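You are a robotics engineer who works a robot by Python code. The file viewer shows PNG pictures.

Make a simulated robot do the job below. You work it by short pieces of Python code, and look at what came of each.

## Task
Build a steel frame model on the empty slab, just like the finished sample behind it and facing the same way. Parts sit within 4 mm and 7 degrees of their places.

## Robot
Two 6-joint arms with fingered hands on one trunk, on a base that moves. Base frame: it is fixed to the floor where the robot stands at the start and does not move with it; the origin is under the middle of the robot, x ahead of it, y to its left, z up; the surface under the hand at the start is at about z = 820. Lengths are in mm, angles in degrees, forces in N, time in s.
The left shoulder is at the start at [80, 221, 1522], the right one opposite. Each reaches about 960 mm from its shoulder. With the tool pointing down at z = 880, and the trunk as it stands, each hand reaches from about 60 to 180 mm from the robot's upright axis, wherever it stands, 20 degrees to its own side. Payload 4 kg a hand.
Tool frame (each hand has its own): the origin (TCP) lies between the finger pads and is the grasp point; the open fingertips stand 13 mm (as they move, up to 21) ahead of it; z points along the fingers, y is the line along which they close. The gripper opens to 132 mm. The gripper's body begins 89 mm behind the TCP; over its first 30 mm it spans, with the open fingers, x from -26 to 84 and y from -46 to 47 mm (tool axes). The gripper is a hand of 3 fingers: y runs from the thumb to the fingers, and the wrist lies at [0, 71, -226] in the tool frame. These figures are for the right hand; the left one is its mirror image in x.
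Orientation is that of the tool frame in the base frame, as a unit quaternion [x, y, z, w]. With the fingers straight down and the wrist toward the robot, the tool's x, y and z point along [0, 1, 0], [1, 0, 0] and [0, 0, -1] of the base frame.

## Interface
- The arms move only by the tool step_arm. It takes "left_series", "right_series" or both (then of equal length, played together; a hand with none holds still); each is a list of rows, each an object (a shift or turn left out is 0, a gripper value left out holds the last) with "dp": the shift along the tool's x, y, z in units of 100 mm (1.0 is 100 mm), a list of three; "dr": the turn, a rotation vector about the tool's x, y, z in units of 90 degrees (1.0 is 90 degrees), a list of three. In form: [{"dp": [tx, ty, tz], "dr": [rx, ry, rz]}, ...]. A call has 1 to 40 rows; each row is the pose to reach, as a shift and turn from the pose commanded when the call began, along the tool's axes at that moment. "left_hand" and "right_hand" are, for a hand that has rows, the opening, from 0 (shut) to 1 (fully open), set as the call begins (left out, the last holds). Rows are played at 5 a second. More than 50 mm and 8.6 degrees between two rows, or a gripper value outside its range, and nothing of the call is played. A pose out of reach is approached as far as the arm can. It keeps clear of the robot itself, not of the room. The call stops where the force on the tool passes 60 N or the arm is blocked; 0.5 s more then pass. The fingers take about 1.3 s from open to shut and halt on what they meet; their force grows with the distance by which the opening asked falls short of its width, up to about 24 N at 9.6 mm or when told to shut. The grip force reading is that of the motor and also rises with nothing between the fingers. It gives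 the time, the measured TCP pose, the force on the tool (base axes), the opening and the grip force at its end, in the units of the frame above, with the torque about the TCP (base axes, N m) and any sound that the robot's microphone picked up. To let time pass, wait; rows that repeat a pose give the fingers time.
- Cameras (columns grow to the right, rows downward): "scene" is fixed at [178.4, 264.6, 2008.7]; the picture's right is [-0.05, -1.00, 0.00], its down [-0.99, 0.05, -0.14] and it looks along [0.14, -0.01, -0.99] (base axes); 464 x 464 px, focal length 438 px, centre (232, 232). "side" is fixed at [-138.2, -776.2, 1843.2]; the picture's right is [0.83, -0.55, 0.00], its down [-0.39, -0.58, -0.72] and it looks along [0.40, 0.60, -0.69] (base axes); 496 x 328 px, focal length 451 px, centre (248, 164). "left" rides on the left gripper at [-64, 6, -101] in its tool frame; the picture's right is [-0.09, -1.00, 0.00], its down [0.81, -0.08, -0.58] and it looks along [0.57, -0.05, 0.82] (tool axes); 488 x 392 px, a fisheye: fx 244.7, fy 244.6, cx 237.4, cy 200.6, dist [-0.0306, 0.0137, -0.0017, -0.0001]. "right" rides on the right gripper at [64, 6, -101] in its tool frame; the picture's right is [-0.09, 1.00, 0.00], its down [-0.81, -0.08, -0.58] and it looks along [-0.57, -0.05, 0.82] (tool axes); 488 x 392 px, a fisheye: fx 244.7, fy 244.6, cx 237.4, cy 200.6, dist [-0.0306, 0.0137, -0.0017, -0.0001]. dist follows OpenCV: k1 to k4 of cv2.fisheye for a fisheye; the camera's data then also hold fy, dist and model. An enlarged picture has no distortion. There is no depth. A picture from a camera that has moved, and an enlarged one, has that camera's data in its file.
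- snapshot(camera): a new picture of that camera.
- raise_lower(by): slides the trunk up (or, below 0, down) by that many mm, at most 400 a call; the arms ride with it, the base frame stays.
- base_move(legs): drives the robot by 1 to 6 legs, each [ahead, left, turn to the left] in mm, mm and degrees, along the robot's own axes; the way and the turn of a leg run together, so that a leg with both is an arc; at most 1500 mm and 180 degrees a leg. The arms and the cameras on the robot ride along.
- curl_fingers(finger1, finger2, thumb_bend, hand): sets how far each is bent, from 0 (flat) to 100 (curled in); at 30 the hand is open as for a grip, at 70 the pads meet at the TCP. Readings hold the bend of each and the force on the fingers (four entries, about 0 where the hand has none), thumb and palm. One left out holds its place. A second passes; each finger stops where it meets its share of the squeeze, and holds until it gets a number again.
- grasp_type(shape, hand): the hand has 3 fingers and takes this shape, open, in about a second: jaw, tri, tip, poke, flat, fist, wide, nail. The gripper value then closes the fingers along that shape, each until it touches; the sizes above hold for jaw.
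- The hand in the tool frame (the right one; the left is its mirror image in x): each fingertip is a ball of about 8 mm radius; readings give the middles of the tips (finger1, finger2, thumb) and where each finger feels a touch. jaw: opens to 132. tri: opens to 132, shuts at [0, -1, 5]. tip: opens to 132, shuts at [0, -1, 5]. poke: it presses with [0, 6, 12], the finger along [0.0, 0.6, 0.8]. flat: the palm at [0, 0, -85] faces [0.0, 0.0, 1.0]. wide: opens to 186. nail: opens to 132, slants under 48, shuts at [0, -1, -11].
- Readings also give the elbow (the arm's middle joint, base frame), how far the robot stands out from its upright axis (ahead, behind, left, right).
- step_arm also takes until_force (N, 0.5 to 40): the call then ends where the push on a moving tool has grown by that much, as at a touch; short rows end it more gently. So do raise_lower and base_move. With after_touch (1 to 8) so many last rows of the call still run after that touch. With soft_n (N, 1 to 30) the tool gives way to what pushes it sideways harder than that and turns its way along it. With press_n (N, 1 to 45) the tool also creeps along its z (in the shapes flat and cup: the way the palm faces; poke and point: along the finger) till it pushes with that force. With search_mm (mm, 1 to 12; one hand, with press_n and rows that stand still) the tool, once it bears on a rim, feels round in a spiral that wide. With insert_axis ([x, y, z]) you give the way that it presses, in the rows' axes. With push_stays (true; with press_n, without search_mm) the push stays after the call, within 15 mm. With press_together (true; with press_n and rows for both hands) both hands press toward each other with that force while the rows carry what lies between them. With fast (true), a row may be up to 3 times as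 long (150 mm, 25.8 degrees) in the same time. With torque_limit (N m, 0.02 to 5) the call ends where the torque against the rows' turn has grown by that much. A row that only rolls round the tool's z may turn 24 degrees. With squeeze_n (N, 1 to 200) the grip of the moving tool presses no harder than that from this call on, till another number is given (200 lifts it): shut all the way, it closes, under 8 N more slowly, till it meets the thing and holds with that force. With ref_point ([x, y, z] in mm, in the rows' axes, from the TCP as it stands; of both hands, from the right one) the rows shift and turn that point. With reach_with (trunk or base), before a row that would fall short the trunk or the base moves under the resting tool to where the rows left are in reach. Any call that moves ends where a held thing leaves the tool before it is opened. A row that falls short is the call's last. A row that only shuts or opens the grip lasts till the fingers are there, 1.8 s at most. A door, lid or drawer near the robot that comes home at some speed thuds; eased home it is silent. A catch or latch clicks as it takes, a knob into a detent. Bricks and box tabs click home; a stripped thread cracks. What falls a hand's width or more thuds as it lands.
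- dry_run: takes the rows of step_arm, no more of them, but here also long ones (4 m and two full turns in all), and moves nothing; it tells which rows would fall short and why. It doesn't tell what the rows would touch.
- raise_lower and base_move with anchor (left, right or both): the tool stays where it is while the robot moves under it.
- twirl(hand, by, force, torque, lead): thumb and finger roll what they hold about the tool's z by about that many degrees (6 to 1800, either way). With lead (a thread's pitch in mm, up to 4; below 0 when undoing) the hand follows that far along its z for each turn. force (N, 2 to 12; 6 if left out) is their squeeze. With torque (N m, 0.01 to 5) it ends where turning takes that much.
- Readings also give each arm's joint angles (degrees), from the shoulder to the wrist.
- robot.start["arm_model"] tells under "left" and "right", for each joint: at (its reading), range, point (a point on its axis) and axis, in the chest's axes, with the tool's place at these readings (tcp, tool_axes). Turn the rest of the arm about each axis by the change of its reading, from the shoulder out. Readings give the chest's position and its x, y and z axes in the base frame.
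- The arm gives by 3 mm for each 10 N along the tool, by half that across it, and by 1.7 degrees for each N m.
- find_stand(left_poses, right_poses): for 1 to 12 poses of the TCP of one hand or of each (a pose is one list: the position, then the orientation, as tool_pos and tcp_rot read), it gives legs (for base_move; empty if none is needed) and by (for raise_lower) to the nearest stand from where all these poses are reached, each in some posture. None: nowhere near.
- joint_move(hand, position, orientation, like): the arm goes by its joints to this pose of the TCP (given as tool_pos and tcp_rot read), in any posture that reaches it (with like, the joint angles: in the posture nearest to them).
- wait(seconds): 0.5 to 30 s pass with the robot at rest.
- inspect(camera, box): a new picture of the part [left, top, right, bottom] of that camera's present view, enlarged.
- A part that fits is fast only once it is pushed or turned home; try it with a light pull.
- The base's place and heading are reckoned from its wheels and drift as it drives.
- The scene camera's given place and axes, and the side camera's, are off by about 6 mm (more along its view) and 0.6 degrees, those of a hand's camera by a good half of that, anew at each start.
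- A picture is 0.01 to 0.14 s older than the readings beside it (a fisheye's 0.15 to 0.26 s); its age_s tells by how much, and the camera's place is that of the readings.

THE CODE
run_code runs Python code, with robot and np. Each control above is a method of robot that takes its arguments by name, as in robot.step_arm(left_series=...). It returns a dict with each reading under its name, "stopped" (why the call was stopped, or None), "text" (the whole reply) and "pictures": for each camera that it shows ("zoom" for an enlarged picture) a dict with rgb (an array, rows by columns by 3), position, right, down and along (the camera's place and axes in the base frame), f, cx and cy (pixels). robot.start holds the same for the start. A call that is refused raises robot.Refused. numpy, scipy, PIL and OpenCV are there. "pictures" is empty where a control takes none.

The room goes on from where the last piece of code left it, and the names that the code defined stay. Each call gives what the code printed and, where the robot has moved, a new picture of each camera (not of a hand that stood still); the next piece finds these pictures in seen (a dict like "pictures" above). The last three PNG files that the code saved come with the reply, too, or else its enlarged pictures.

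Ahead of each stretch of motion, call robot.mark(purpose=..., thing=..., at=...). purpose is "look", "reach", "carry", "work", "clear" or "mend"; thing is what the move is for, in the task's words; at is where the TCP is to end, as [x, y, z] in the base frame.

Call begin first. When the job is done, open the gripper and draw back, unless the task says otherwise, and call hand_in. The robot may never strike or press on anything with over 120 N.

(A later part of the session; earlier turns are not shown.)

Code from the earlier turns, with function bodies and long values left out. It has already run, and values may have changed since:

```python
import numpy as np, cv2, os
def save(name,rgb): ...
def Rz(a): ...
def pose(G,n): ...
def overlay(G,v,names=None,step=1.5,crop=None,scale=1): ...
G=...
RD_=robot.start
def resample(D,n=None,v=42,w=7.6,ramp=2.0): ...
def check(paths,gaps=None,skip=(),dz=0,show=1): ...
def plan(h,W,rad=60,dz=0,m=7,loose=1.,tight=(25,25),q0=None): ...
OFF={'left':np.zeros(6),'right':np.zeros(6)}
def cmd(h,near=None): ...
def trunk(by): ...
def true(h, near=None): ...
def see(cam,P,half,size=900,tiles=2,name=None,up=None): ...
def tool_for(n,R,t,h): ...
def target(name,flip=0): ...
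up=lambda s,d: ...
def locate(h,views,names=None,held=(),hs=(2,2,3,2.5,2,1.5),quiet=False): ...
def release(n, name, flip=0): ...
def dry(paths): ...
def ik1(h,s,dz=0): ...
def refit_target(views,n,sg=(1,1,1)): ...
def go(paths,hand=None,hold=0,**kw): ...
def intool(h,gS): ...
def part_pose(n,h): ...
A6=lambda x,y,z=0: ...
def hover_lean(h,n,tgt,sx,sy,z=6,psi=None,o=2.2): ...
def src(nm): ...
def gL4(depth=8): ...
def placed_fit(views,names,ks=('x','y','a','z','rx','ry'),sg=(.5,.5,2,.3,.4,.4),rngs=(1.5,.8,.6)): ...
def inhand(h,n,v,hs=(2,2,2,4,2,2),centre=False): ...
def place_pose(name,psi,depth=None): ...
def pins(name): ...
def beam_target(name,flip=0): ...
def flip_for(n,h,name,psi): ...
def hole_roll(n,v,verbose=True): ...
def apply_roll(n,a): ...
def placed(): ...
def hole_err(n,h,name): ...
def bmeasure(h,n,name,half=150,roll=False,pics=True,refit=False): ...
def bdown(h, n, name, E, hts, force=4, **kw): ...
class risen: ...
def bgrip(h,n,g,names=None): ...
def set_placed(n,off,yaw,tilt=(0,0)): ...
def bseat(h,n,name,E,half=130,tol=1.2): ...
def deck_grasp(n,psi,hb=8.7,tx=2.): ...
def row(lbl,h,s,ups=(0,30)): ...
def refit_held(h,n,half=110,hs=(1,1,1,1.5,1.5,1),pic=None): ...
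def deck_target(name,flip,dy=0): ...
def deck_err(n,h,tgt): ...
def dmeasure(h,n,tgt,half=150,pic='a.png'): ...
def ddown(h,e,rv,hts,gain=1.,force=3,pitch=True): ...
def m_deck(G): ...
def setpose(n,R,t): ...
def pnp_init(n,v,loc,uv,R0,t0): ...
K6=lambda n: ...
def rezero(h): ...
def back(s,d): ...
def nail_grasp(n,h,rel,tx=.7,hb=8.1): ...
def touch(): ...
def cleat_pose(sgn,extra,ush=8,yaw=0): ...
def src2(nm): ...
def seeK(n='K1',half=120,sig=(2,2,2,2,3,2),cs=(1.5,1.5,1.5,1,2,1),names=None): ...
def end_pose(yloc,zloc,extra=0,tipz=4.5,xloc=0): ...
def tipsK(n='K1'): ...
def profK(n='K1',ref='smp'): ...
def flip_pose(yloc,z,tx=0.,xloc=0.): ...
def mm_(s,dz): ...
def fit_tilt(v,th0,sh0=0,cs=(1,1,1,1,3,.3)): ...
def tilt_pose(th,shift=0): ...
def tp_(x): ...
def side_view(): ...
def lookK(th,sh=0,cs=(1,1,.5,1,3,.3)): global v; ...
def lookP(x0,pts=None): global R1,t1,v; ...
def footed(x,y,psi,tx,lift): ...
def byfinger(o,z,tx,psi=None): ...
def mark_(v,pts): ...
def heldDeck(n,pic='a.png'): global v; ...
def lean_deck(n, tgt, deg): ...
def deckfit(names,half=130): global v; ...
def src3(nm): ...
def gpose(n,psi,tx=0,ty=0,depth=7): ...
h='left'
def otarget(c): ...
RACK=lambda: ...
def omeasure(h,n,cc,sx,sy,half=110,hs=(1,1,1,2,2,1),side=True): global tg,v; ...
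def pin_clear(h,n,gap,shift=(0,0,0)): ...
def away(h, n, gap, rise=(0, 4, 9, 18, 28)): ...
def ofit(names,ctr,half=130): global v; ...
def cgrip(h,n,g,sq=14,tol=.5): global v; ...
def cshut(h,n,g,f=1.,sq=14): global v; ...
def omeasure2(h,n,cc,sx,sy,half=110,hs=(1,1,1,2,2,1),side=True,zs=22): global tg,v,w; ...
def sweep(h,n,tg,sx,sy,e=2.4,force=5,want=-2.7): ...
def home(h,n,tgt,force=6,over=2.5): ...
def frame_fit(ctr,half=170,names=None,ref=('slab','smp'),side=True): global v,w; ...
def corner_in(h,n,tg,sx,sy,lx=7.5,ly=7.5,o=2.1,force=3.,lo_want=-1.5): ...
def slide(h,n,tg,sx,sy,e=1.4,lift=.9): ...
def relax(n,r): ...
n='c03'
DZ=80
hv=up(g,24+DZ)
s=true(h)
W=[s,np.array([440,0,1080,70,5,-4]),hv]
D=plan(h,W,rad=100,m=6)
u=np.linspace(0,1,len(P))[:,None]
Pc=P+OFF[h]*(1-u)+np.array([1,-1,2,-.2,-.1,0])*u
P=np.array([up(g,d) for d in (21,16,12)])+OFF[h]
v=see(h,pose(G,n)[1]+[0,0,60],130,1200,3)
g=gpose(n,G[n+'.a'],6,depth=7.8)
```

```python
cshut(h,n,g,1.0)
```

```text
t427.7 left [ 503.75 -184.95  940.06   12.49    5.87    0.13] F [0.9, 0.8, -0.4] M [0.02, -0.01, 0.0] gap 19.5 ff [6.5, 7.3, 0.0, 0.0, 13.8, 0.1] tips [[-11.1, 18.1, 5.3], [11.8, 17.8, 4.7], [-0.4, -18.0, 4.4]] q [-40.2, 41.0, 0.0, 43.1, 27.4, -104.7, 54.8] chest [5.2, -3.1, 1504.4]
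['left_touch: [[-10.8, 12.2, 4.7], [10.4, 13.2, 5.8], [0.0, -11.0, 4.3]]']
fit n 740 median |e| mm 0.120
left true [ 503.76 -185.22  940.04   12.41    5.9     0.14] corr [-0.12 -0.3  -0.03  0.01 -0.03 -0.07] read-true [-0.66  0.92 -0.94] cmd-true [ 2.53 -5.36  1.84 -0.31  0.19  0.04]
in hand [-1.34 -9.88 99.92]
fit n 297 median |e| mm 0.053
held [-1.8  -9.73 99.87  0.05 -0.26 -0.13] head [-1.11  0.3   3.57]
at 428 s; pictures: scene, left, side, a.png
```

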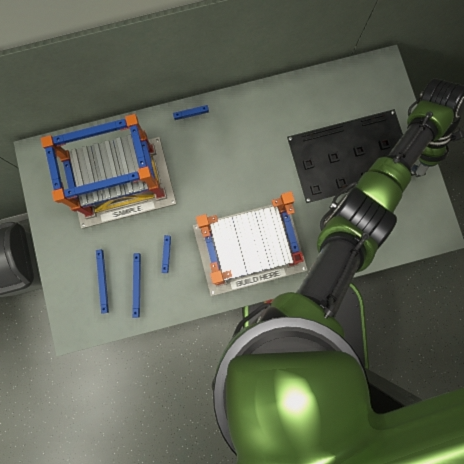

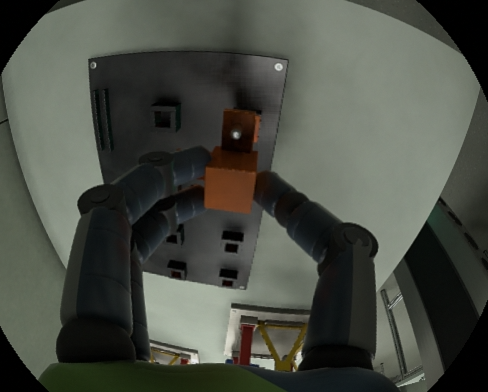

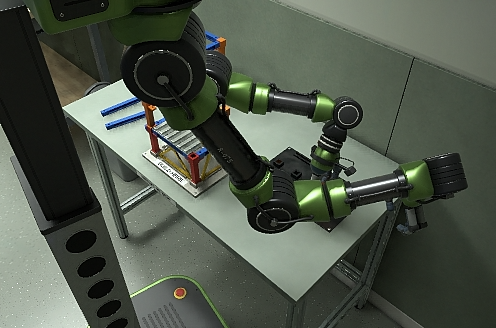

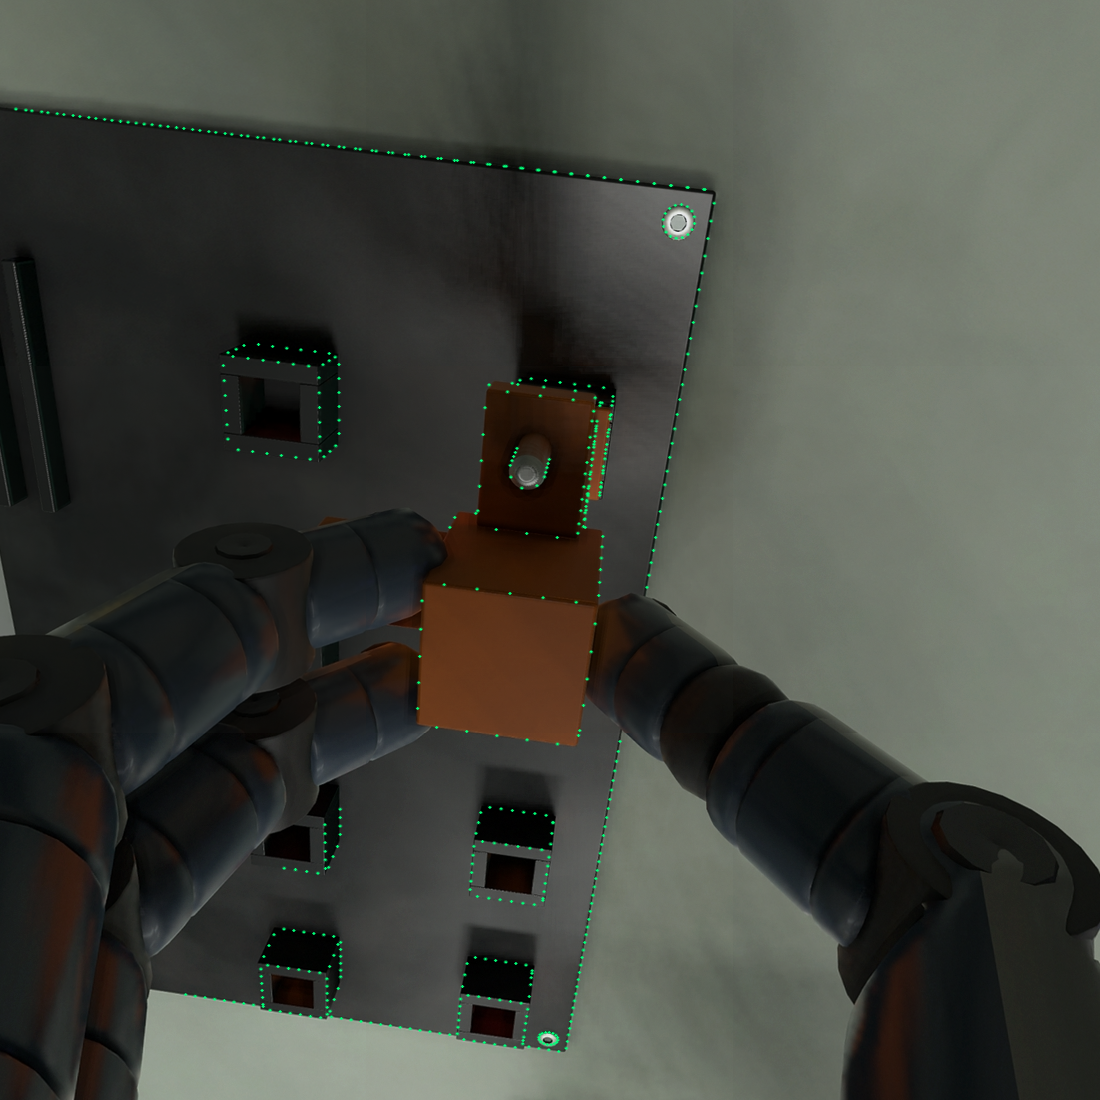

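```python
cc='FR'; tg=otarget(cc); sx,sy=1,1; s0=tool_for(n,*tg,h)
robot.mark(purpose='carry',thing='front-right upper column',at=[float(x) for x in s0[:3]])
trunk(1586-RD_['chest position'][2]); touch()
v=see(h,true(h)[:3]-[0,0,110],170,1200,3); locate(h,[v],names=RACK(),held=[n]); s=true(h)
hv=hover_lean(h,n,tg,sx,sy,z=10,psi=102)-OFF[h]
W=[s,np.array([420,-80,1062,52,5,-3]),np.array([305,60,1098,92,0,3]),up(hv,18),hv]
for w_ in W: print(np.round(w_,1),ik1(h,w_))
D=plan(h,W,rad=[90,50,14]); P=resample(D,ramp=2.5); check({h:P},{h:22},show=1)
```

```text
t429.2 left [ 503.01 -185.69 1022.19   12.44    5.88    0.16] F [0.0, 1.0, -1.7] M [0.03, -0.04, -0.02] gap 19.5 ff [6.8, 7.1, 0.0, 0.0, 13.8, 0.0] tips [[-11.1, 18.1, 5.3], [11.3, 17.7, 5.7], [-0.4, -18.0, 4.4]] q [-40.2, 41.0, 0.0, 43.1, 27.4, -104.7, 54.8] chest [4.3, -2.6, 1585.3]
t429.2 right [ 540.79 -402.58 1074.78 -103.14   -0.4    -0.12] F [-0.2, -0.3, 0.2] M [0.0, 0.0, 0.01] gap 42.3 ff [0.0, 0.0, 0.0, 0.0, 0.0, 0.1] tips [[12.0, 29.8, -11.0], [-11.5, 28.7, -11.2], [0.0, -30.8, -11.5]] q [29.5, 20.9, 0.0, 84.4, 42.1, -112.2, 87.6] chest [4.3, -2.6, 1585.3]
trunk moved 80.89999999999986
['left_touch: [[-11.2, 12.4, 5.1], [9.8, 13.0, 5.4], [-0.3, -11.8, 4.5]]']
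fit n 1074 median |e| mm 0.125
fit n 290 median |e| mm 0.076
held c03 [ -2.16 -10.77  99.79   0.85  -0.62   0.18] sd [0.19 0.06 0.22 0.04 0.12 0.13]
left true [ 503.85 -185.76 1020.66   12.5     5.94    0.17] corr [ 0.81 -0.09 -1.54  0.02 -0.05  0.06] read-true [-0.45  0.26  0.84] cmd-true [ 2.44 -4.82  2.82 -0.4   0.15  0.02]
[ 503.8 -185.8 1020.7   12.5    5.9    0.2] (array([ -40.13,   41.67,    0.  ,   41.72,   27.34, -104.1 ,   54.51]), np.float64(10.90252196855674))
[ 420  -80 1062   52    5   -3] (array([ -34.87,   10.1 ,    0.  ,   98.08,   36.51, -104.25,   96.19]), np.float64(10.751785878747867))
[ 305   60 1098   92    0    3] (array([-20.6 , -17.68,   0.  , 132.2 ,  37.98, -97.23, 124.57]), np.float64(14.799936074074225))
[ 270.6  124.5 1093.3  101.5   -0.8    8.2] (array([  -4.27,  -25.38,    0.  ,  136.16,   42.34, -101.4 ,  120.97]), np.float64(10.842922013510247))
[ 270.6  124.5 1075.3  101.5   -0.8    8.2] (array([ -4.28, -26.11,   0.  , 133.53,  41.94, -98.91, 118.69]), np.float64(13.471661151117615))
 0 | l [ 501 -182 1022   14    6    0] q[ -40   40   45   28 -105   57] m 10  169 rack held   67 rack | arms 74
 1 | l [ 491 -169 1027   19    6    0] q[ -39   35   55   30 -107   62] m  8  174 rack held   72 rack | arms 90
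 2 | l [ 475 -149 1035   26    6   -1] q[ -38   28   68   33 -108   71] m  7  181 p_oBR held   81 rack | arms 116
 3 | l [ 458 -129 1043   34    6   -2] q[ -38   22   78   34 -108   79] m  7  169 p_oBR held   89 rack | arms 144
 4 | l [ 442 -109 1051   41    6   -2] q[ -37   17   87   35 -106   86] m  9  164 p_oBR held   98 rack | arms 170
 5 | l [ 425  -89 1057   49    5   -3] q[ -36   12   95   36 -105   94] m 10  155 p_oFL held  109 rack | arms 172
 6 | l [ 408  -68 1064   56    4   -2] q[ -34    8  102   37 -103  100] m 12  142 p_oFL held  119 rack | arms 178
 7 | l [ 390  -46 1071   64    3   -2] q[ -33    3  108   37 -102  107] m 13  125 p_oBR held  130 rack | arms 187
 8 | l [ 370  -22 1077   71    2    0] q[ -30   -2  114   38 -101  113] m 14  104 p_oBR held  112 p_oBR | arms 200
 9 | l [ 348    6 1085   78    0    1] q[ -27   -7  121   39 -100  118] m 15   87 p_oBR held   88 p_oBR | arms 219
10 | l [ 325   37 1093   85   -1    3] q[-23 -12 127  40 -99 121] m 16   72 p_oBR held   66 p_oBR | arms 244
11 | l [ 302   72 1099   92   -1    5] q[ -17  -18  132   41 -100  123] m 15   69 p_oBR held   52 p_rFR | arms 269
12 | l [ 281  105 1098   98   -1    7] q[  -9  -23  135   42 -101  123] m 12   76 p_oBR held   31 p_rFR | arms 299
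13 | l [ 272  122 1083  101   -1    8] q[  -5  -26  135   42 -100  120] m 12   78 p_oBR held   16 p_rFR | arms 302
14 | l [ 271  125 1075  101   -1    8] q[ -4 -26 134  42 -99 119] m 13   76 p_oBR held    8 p_rFR | arms 302
{'left m': (7.0, 2), 'left': (68.8, 'p_oBR', 11), 'arms': (74, 0)}
at 429 s; pictures: scene, right, left, side, 2884_zoom.png, 2885_zoom.png, 2886_zoom.png
```

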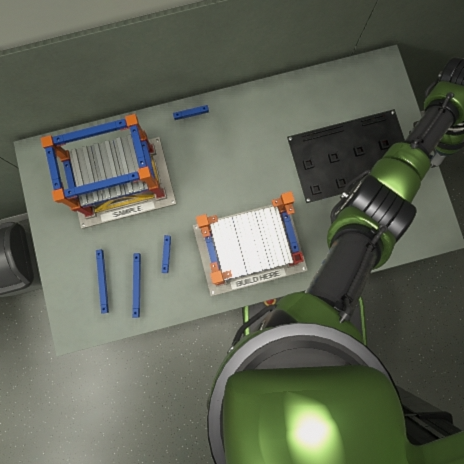

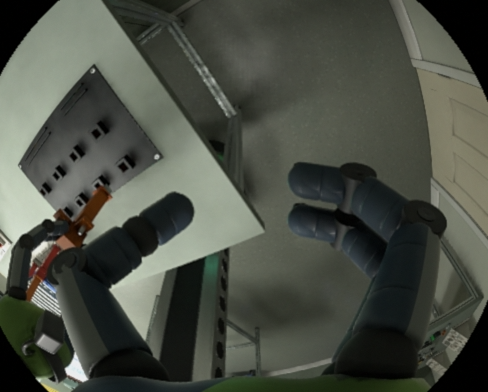

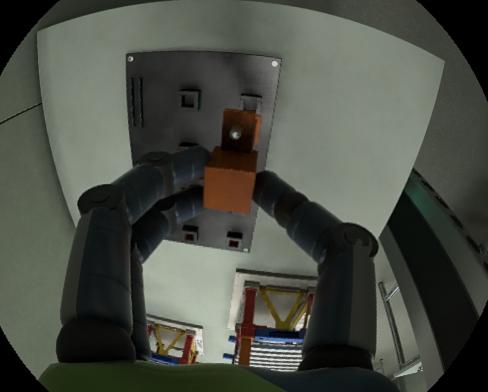

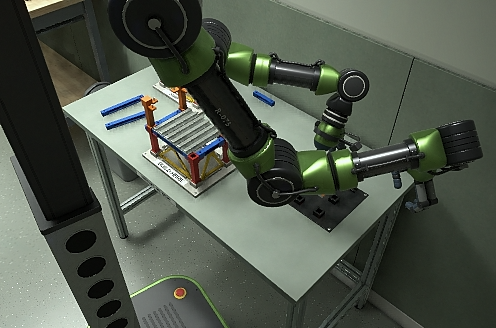

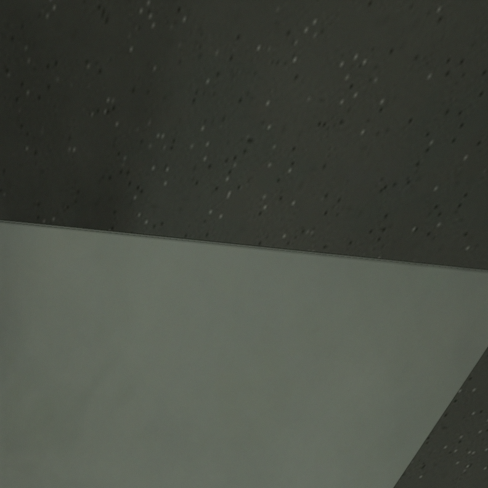

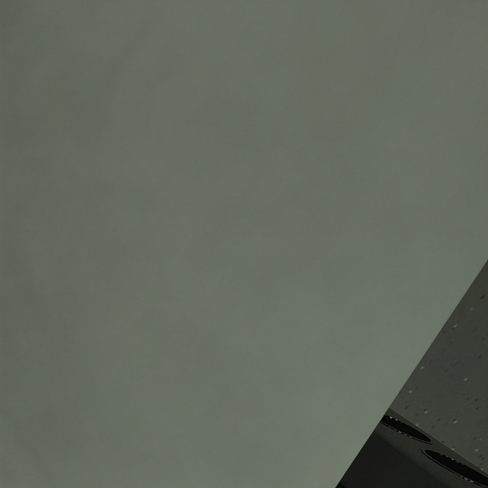

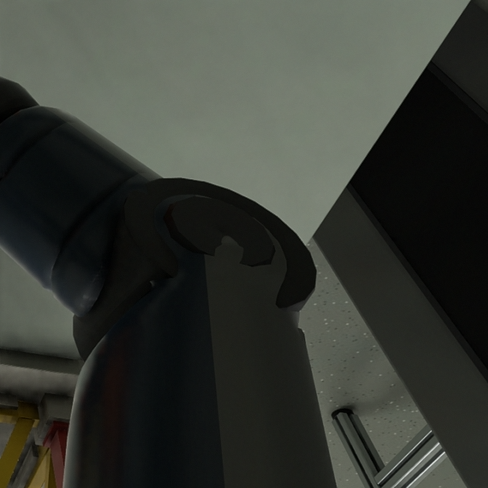

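```python
u=np.linspace(0,1,len(P))[:,None]; Pc=P+OFF[h]*(1-u)+np.array([2.2,-1.,2.8,-.25,0,-.2])*u
if dry({h:Pc}):
    go({h:Pc},hold=2); touch(); omeasure2(h,n,cc,sx,sy,hs=(2,2,2,2.5,2,1.5),side=True)
```

```text
['every row is in reach']
t433.7 left [ 268.55  126.33 1076.39  101.31   -0.76    8.08] F [0.1, -0.4, -0.6] M [-0.02, -0.01, 0.0] gap 19.4 ff [6.6, 6.8, 0.0, 0.0, 13.6, 0.0] tips [[-11.9, 16.8, 4.5], [12.5, 18.5, 5.2], [-0.4, -18.0, 4.4]] q [-4.4, -26.7, 0.0, 133.9, 41.8, -98.5, 118.2] chest [2.4, -1.1, 1585.2]
['left_touch: [[-10.9, 12.4, 3.9], [10.0, 12.3, 4.4], [0.1, -12.1, 4.2]]']
fit n 1278 median |e| mm 0.165
left true [ 269.86  126.24 1076.2   101.26   -0.9     8.06] corr [ 1.25  0.07 -0.18 -0.14 -0.05 -0.05] read-true [-0.46 -0.94 -0.5 ] cmd-true [ 2.93 -2.72  1.91 -0.04  0.07 -0.1 ]
p_rFR moved in my model by [ 0.06 -0.15  0.6 ]
fit n 568 median |e| mm 0.084
held [ -2.04  -8.61 100.14  -0.61  -0.32   0.74] sd [0.06 0.04 0.06 0.03 0.06 0.1 ] head [-1.38  0.33  3.73]
peg centre (slab axes) [-2.65  2.23 10.48] corner heights over the rim [ 8.79 10.32 10.64 12.17] lean [7.73 6.05]
yaw -1.47
at 434 s; pictures: scene, left, side, a.png
```

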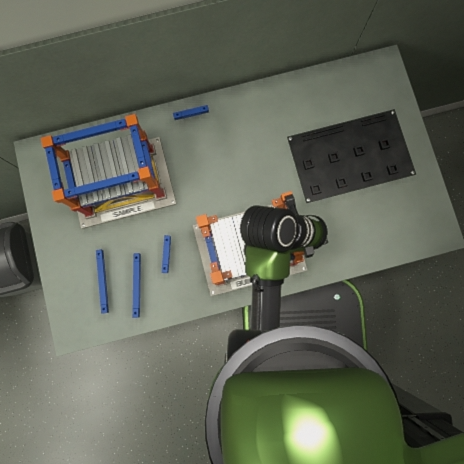

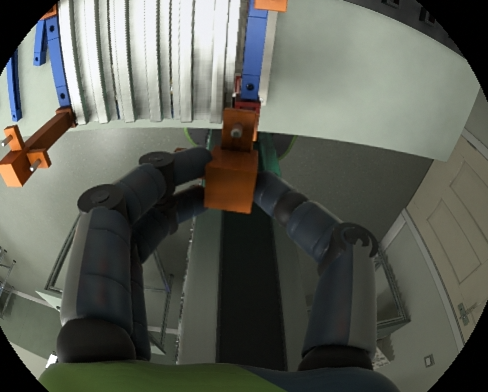

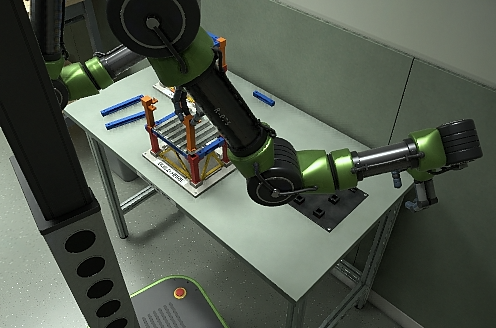

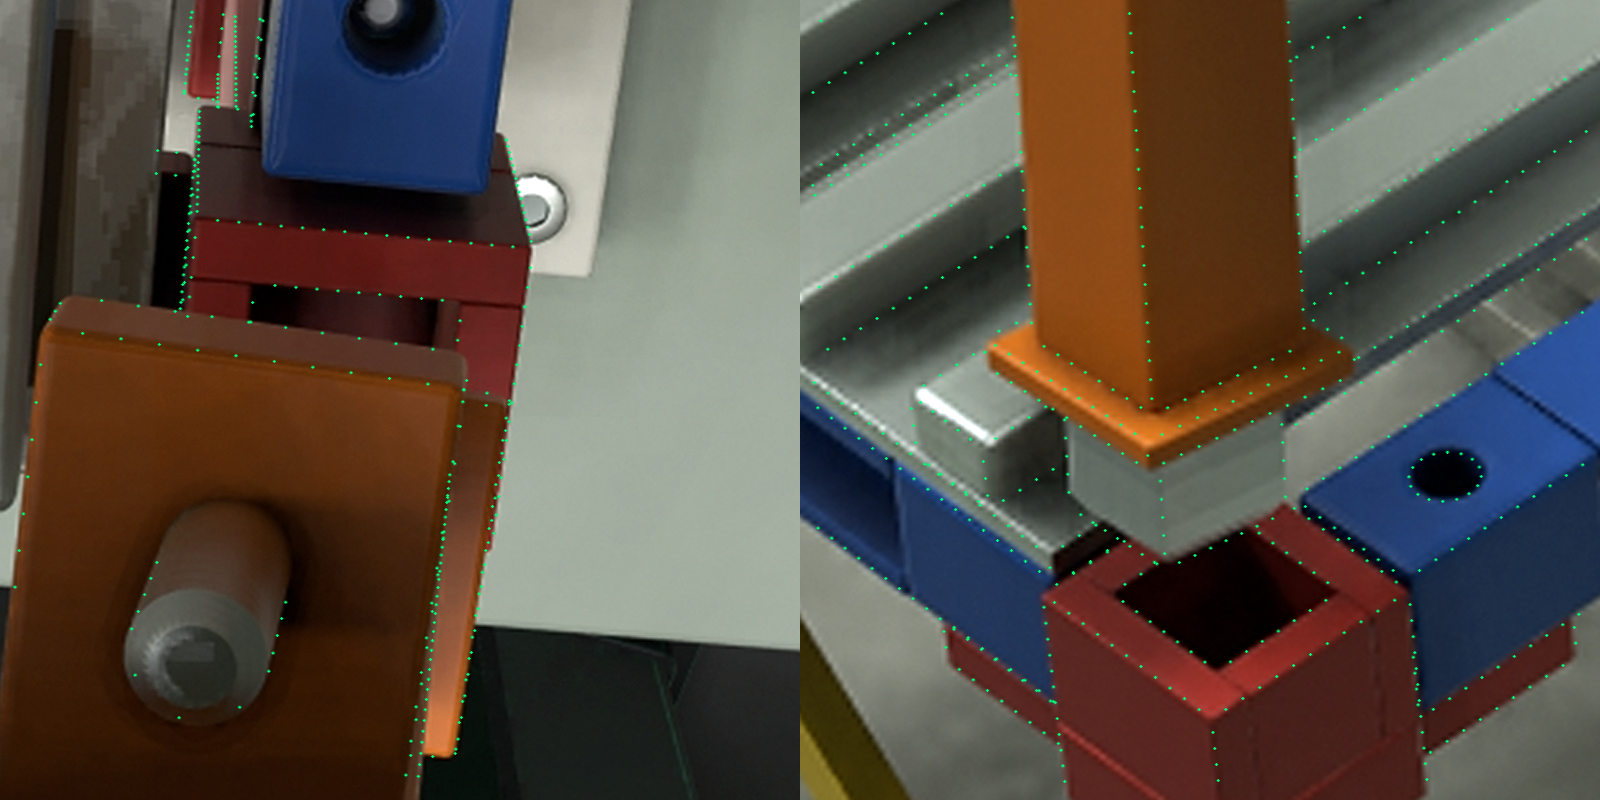

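```python
corner_in(h,n,tg,sx,sy,lx=7.7,ly=7.2,o=1.7,lo_want=-1.3); touch(); omeasure2(h,n,cc,sx,sy,zs=16)
```

```text
peg centre (slab axes) [-2.65  2.23 10.48] corner heights over the rim [ 8.79 10.32 10.64 12.17] lean [7.73 6.05]
margins [14, 14, 15, 15, 15]
t435.1 left [ 272.55  125.42 1065.17  102.89   -1.72    8.27] F [0.7, 0.2, -1.1] M [0.0, 0.0, -0.01] gap 19.4 ff [6.7, 6.8, 0.0, 0.1, 13.6, 0.0] tips [[-11.9, 16.8, 4.5], [12.5, 18.5, 5.2], [-0.4, -18.0, 4.4]] q [-3.2, -26.9, 0.0, 132.0, 42.5, -96.7, 117.2] chest [2.4, -1.1, 1585.2]
['left_touch: [[-10.4, 12.2, 4.0], [10.0, 12.4, 4.9], [0.1, -12.2, 4.0]]']
fit n 1203 median |e| mm 0.177
left true [ 272.16  125.78 1065.69  102.83   -1.82    8.37] corr [-0.25  0.46  0.37 -0.12  0.07 -0.07] read-true [-1.56  0.52 -0.89] cmd-true [ 1.81 -3.77  2.25 -0.08  0.07 -0.29]
p_rFR moved in my model by [-0.02  0.02 -0.16]
fit n 573 median |e| mm 0.073
held [-2.   -8.47 99.96 -0.68 -0.22  0.75] sd [0.06 0.04 0.05 0.03 0.06 0.1 ] head [-1.51  0.35  3.53]
peg centre (slab axes) [-0.79 -0.78  0.43] corner heights over the rim [-1.4   0.33  0.54  2.27] lean [7.94 7.09]
yaw 0.19
at 435 s; pictures: scene, left, side, a.png
```

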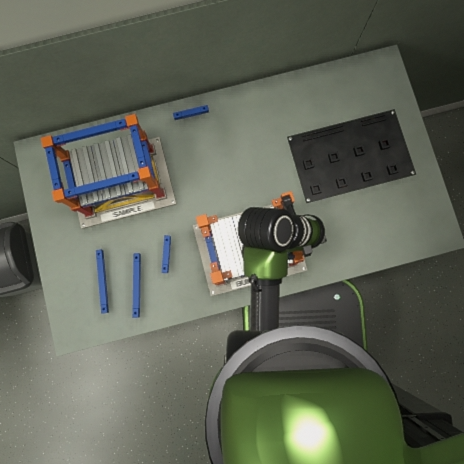

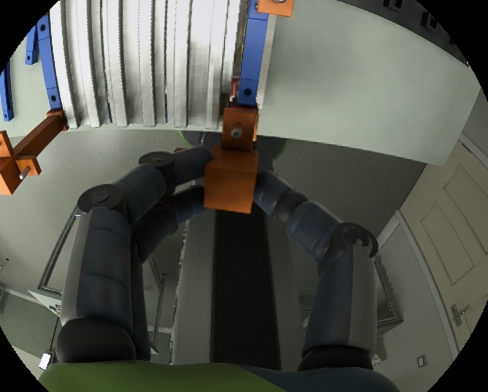

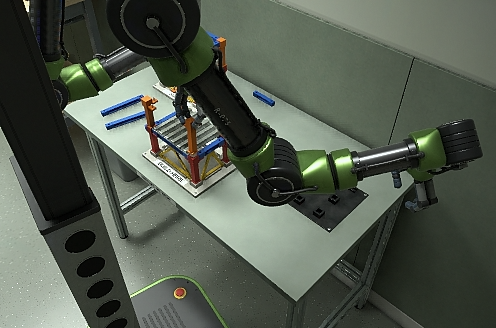

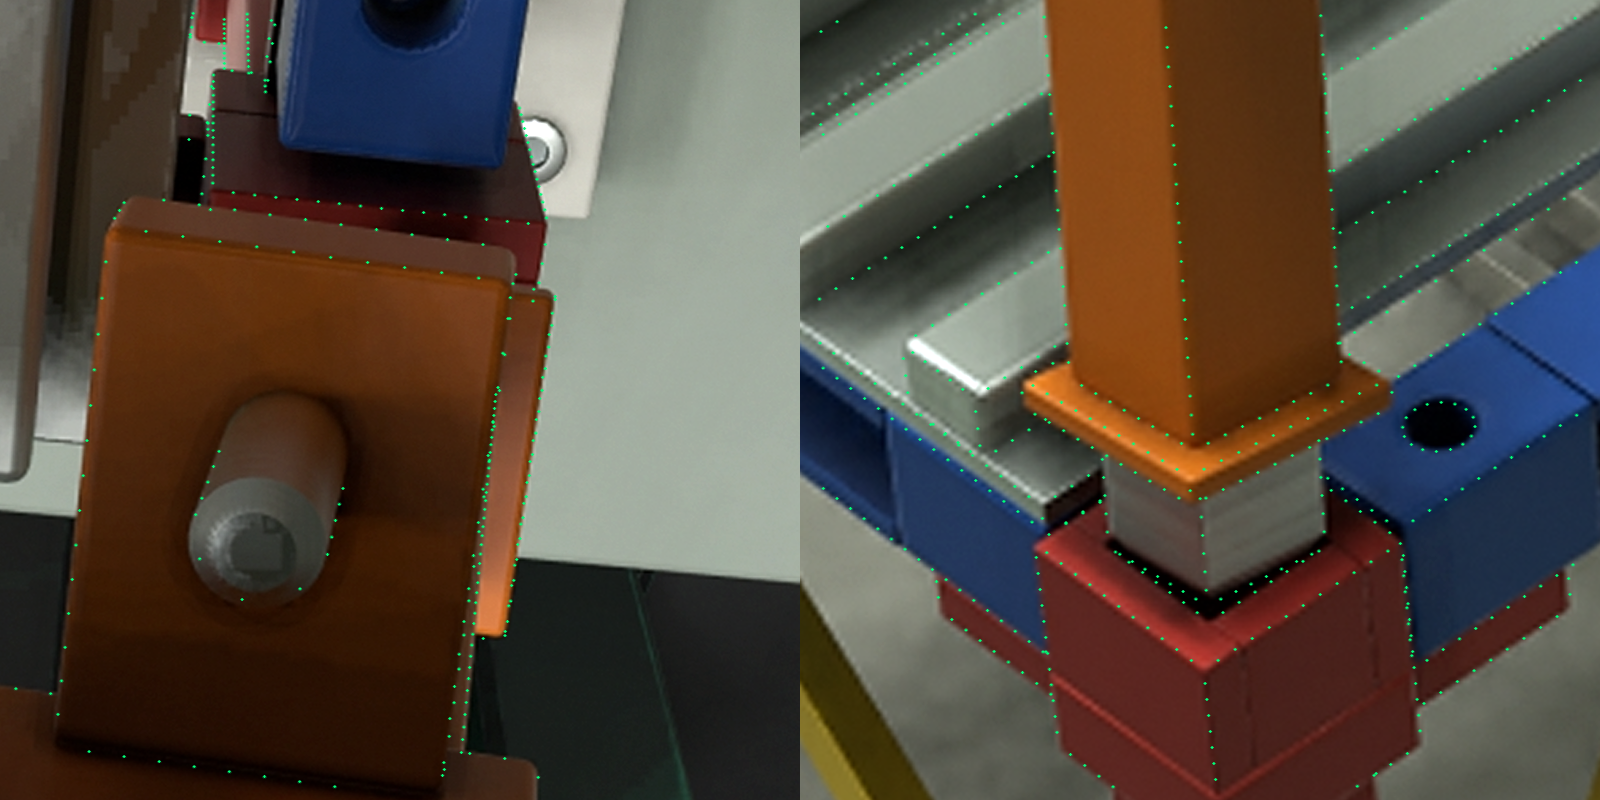

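```python
c=cmd(h); P=np.array([c+A6(*d) for d in((1.,1.4,0),(1.9,2.6,-.1),(2.1,2.9,-.6),(2.1,2.9,-1.9),(2.,2.8,-3.2),(1.9,2.7,-4.4))])
go({h:P},until_force=3.5); touch(); omeasure2(h,n,cc,sx,sy,zs=14)
```

```text
t436.6 left [ 271.69  129.59 1061.72  102.85   -1.76    8.37] F [1.8, -1.0, -1.2] M [-0.09, -0.01, 0.02] gap 19.4 ff [6.8, 7.0, 0.1, 0.0, 14.2, 0.0] tips [[-11.9, 16.8, 4.5], [12.5, 18.5, 5.2], [-0.4, -18.0, 4.4]] q [-2.0, -27.0, 0.0, 131.4, 42.7, -96.9, 115.9] chest [2.3, -1.3, 1585.2]
['left_touch: [[-11.1, 12.5, 3.4], [10.1, 12.6, 4.1], [0.2, -11.7, 4.0]]']
fit n 1166 median |e| mm 0.151
left true [ 273.21  129.35 1062.49  102.8    -1.86    8.34] corr [ 1.47 -0.15  0.79 -0.09 -0.05 -0.04] read-true [-1.61 -0.05 -1.19] cmd-true [ 2.04 -4.29  1.05 -0.05  0.11 -0.27]
p_rFR moved in my model by [-0.1   0.21 -0.1 ]
fit n 577 median |e| mm 0.073
held [ -0.6  -10.18  99.94   0.33   0.55   0.79] sd [0.06 0.04 0.05 0.03 0.05 0.1 ] head [-1.44  0.32  3.69]
peg centre (slab axes) [-0.46  0.21 -2.43] corner heights over the rim [-4.48 -2.5  -2.36 -0.38] lean [8.67 8.12]
yaw 0.32
at 437 s; pictures: scene, left, side, a.png
```

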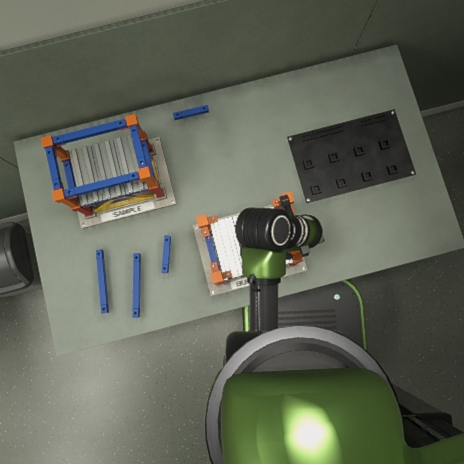

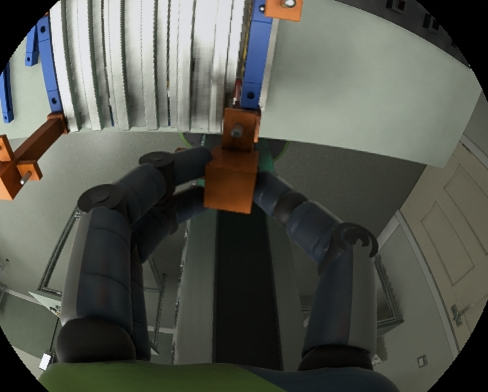

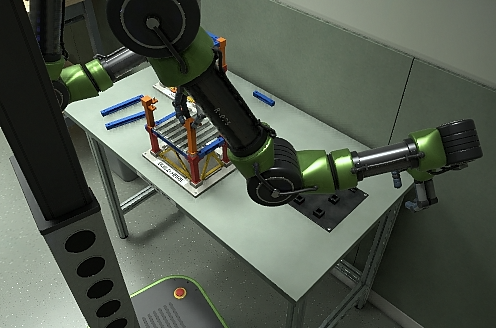

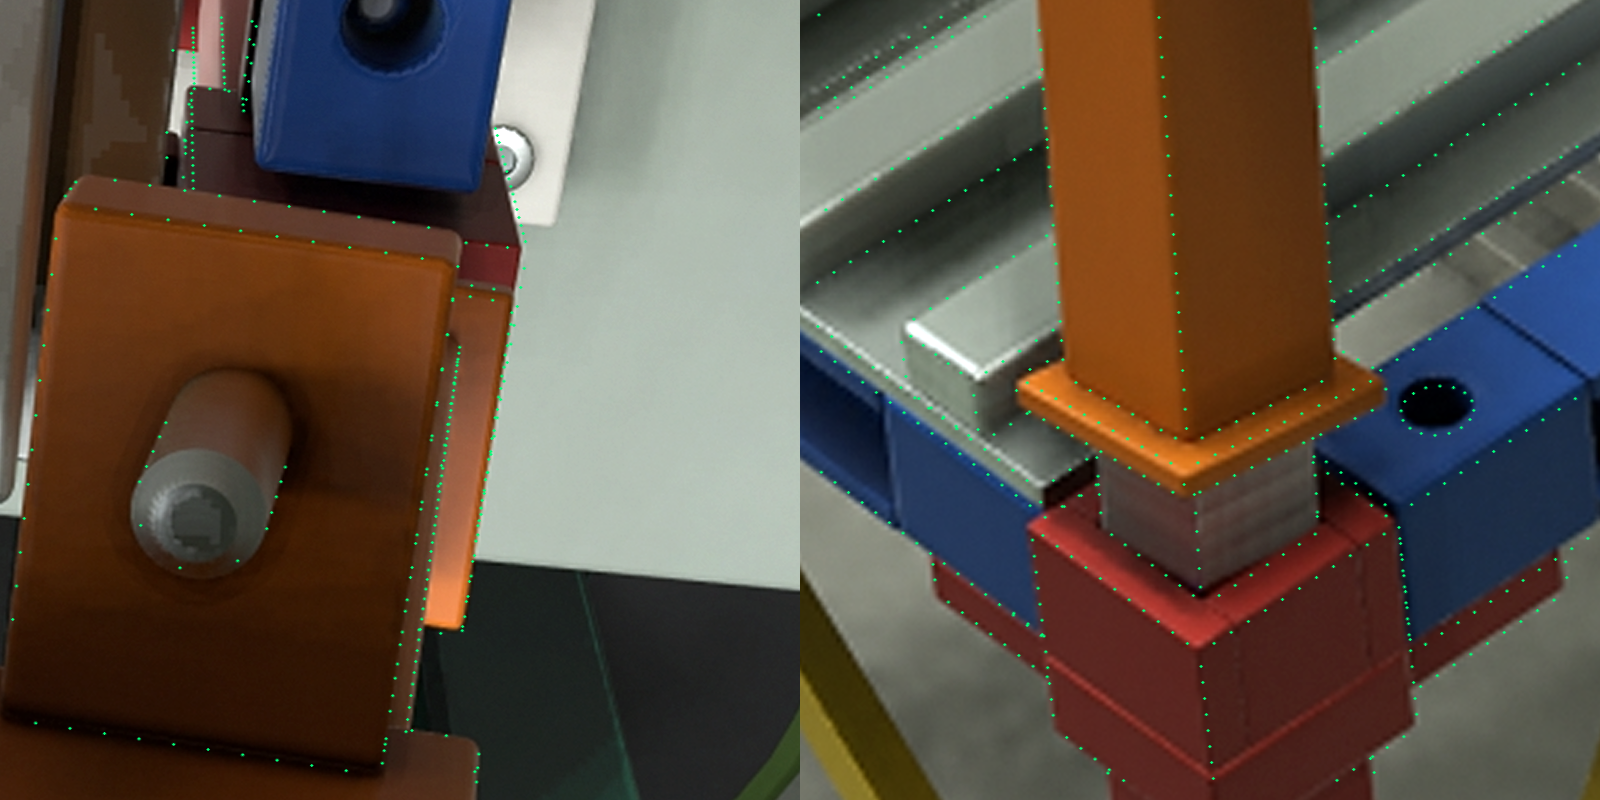

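```python
relax(n,(-.2,.1,.79)); tg=otarget(cc); print(np.round(Rz(G['slab.a']).T@(tg[1]-target('oFR')[1]),2)); tg=(tg[0],(tg[1]+target('oFR')[1]+[0,0,.15])/2)
home(h,n,tg); touch(); omeasure2(h,n,cc,sx,sy,zs=14)
```

```text
[0.   0.09 0.15]
margins [15, 13, 12, 12, 12, 13, 13, 13]
t439.1 left [ 261.1   108.09 1050.91  103.21    5.57   -0.17] F [-0.1, 0.3, -0.2] M [0.0, -0.01, -0.02] gap 19.5 ff [6.9, 7.4, 0.0, 0.0, 14.4, 0.0] tips [[-11.9, 16.8, 4.5], [11.5, 16.5, 4.3], [-0.4, -18.0, 4.4]] q [-21.0, -31.7, 0.0, 134.2, 28.1, -82.3, 125.3] chest [2.3, -1.1, 1585.1]
  >> stopped in row 8 (left hand): the force on the tool changed by as much as was asked; the commanded pose now lies on the row's line, as far along as the tool got []
['left_touch: [[-11.2, 12.7, 3.8], [10.2, 12.0, 4.1], [-0.2, -12.0, 3.7]]']
fit n 1292 median |e| mm 0.163
left true [ 260.42  109.04 1052.32  103.15    5.6    -0.08] corr [-0.51  0.88  1.31  0.01  0.09 -0.05] read-true [-0.82  0.86 -0.22] cmd-true [ 1.74 -3.79  1.04 -0.38  0.21 -0.23]
p_rFR moved in my model by [ 0.17 -0.01  0.21]
fit n 567 median |e| mm 0.112
held [-0.42 -8.68 99.95 -0.56  0.62  1.13] sd [0.06 0.04 0.07 0.04 0.06 0.11] head [-1.41  0.32  3.55]
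peg centre (slab axes) [ -0.98  -0.04 -14.65] corner heights over the rim [-14.75 -14.69 -14.62 -14.56] lean [ 0.51 -0.26]
yaw -0.16
at 439 s; pictures: scene, left, side, a.png
```

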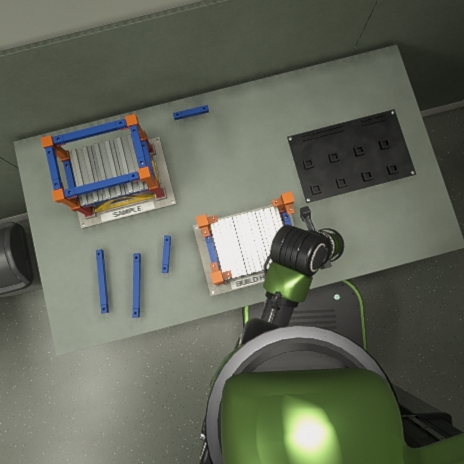

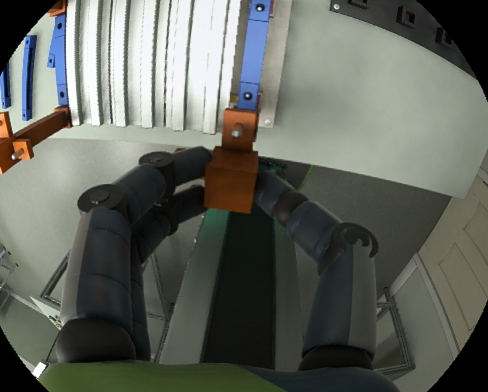

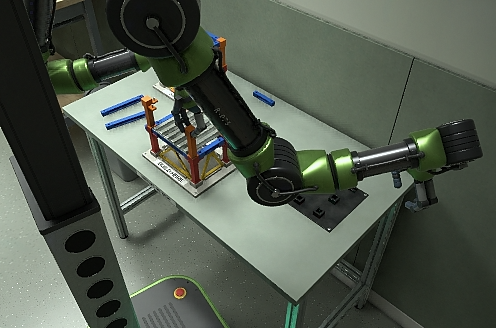

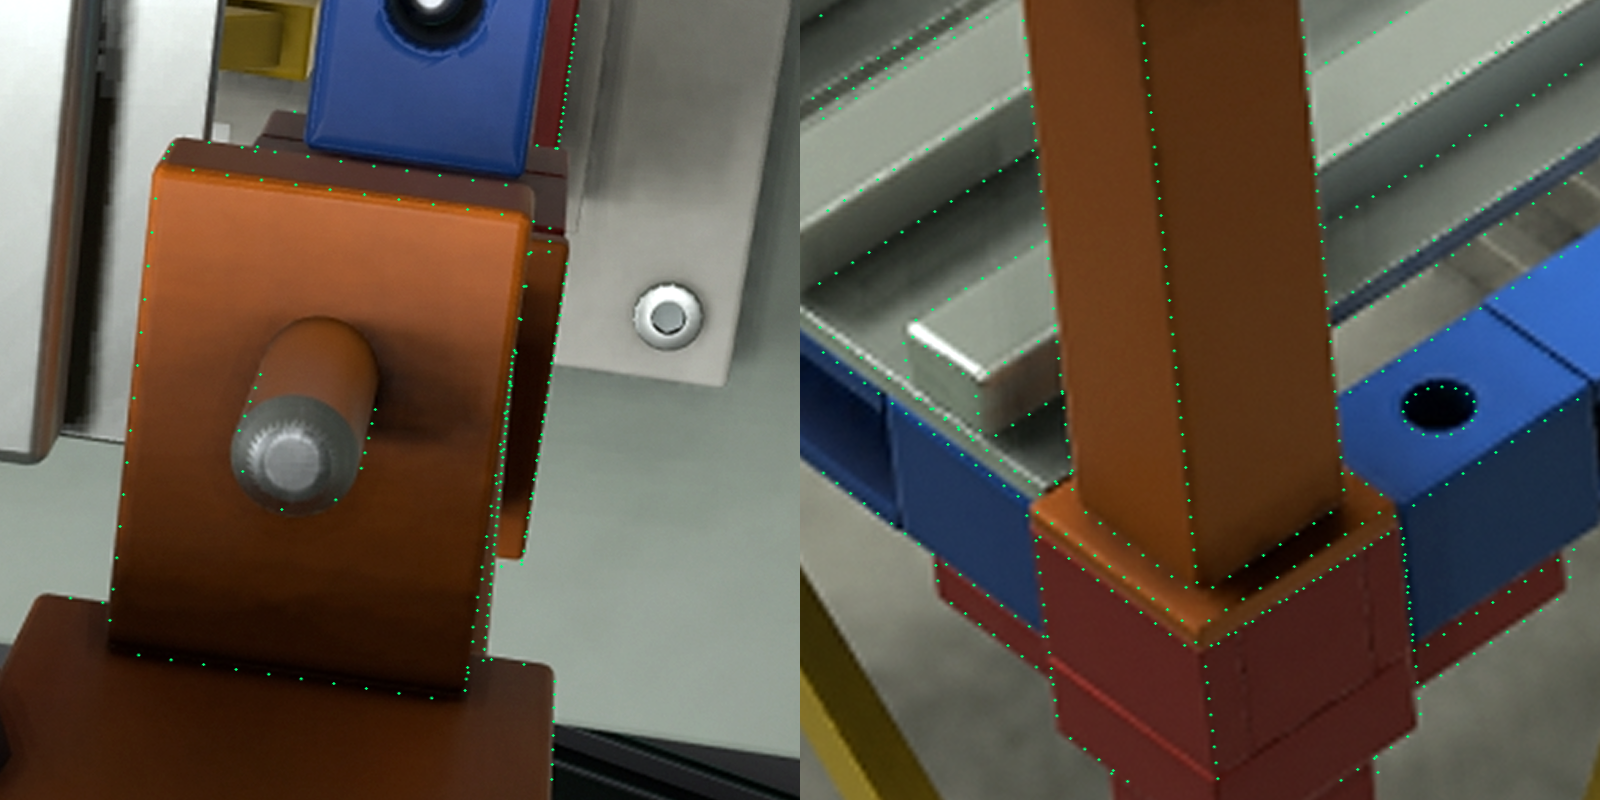

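```python
print(pin_clear(h,n,27))
P0=away(h,n,27,rise=(0,2,7,17,28)); P0=np.r_[P0,[up(P0[-1],12)]]
Rw,tw=part_pose(n,h); release(n,'oFR'); G['p_oFR.z']=.15
robot.mark(purpose='clear',thing='front-right upper column',at=[float(x) for x in (P0[-1]-OFF[h])[:3]])
go({h:P0},hand={h:27/132}); touch()
frame_fit(target('oFR')[1]+[30,30,20],names=['p_rFR','p_oFR','p_1R','p_1F','p_oFL'],ref=('slab','rack'),side=True)
for nm in('bgrip','bmeasure','bdown','bseat'): src2(nm)
```

```text
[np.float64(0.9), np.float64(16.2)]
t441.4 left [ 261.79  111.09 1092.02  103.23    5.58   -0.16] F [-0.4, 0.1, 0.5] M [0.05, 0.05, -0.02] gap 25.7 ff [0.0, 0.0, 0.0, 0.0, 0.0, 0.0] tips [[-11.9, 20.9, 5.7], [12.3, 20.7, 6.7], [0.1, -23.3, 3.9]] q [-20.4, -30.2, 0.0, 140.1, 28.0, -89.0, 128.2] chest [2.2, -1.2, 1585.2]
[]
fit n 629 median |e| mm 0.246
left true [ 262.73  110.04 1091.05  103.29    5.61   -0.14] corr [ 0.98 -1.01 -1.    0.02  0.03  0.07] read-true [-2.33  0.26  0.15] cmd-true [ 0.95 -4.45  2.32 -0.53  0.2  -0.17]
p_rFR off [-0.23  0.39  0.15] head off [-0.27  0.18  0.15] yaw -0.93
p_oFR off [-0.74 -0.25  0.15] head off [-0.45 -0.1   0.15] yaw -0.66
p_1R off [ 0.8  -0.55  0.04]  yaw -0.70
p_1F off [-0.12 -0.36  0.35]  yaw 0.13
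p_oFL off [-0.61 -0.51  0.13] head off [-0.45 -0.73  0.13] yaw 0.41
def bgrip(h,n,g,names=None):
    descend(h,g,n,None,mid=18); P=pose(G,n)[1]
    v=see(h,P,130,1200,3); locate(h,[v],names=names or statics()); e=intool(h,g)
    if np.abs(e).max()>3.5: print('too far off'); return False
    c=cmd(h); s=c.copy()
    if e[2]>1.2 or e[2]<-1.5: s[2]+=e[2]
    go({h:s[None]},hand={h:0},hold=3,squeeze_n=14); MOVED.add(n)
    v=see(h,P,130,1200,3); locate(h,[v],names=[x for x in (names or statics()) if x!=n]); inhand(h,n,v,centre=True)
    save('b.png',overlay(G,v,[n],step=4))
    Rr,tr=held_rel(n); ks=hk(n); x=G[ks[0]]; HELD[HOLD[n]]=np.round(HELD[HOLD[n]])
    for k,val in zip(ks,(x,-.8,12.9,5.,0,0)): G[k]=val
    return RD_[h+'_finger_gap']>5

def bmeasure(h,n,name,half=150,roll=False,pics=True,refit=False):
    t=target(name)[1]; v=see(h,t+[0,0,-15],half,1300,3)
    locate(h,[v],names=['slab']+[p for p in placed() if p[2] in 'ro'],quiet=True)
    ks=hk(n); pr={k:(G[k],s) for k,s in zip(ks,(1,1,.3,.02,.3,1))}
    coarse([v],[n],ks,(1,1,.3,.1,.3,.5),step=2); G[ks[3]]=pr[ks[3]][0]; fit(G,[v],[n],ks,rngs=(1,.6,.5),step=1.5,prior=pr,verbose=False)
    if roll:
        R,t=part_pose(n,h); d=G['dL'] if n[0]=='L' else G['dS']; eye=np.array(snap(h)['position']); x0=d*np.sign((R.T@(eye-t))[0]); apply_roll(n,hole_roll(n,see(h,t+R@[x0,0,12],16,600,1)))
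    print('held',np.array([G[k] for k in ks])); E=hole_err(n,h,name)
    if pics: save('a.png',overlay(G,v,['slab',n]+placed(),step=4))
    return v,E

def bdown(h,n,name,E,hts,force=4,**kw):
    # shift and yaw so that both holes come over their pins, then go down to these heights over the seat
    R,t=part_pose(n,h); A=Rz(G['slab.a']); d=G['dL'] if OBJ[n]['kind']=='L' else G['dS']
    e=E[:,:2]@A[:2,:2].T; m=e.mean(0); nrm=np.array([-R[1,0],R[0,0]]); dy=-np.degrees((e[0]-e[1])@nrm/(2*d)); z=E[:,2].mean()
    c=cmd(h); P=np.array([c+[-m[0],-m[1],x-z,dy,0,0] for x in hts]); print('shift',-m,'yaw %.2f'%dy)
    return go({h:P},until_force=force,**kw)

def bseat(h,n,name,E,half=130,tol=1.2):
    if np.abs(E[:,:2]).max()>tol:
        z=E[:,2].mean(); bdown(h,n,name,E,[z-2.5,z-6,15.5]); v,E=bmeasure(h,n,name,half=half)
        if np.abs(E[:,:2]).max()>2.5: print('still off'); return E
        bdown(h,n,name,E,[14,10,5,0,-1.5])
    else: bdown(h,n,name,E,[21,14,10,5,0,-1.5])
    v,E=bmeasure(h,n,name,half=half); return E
at 441 s; pictures: scene, left, side, a.png, b.png
```

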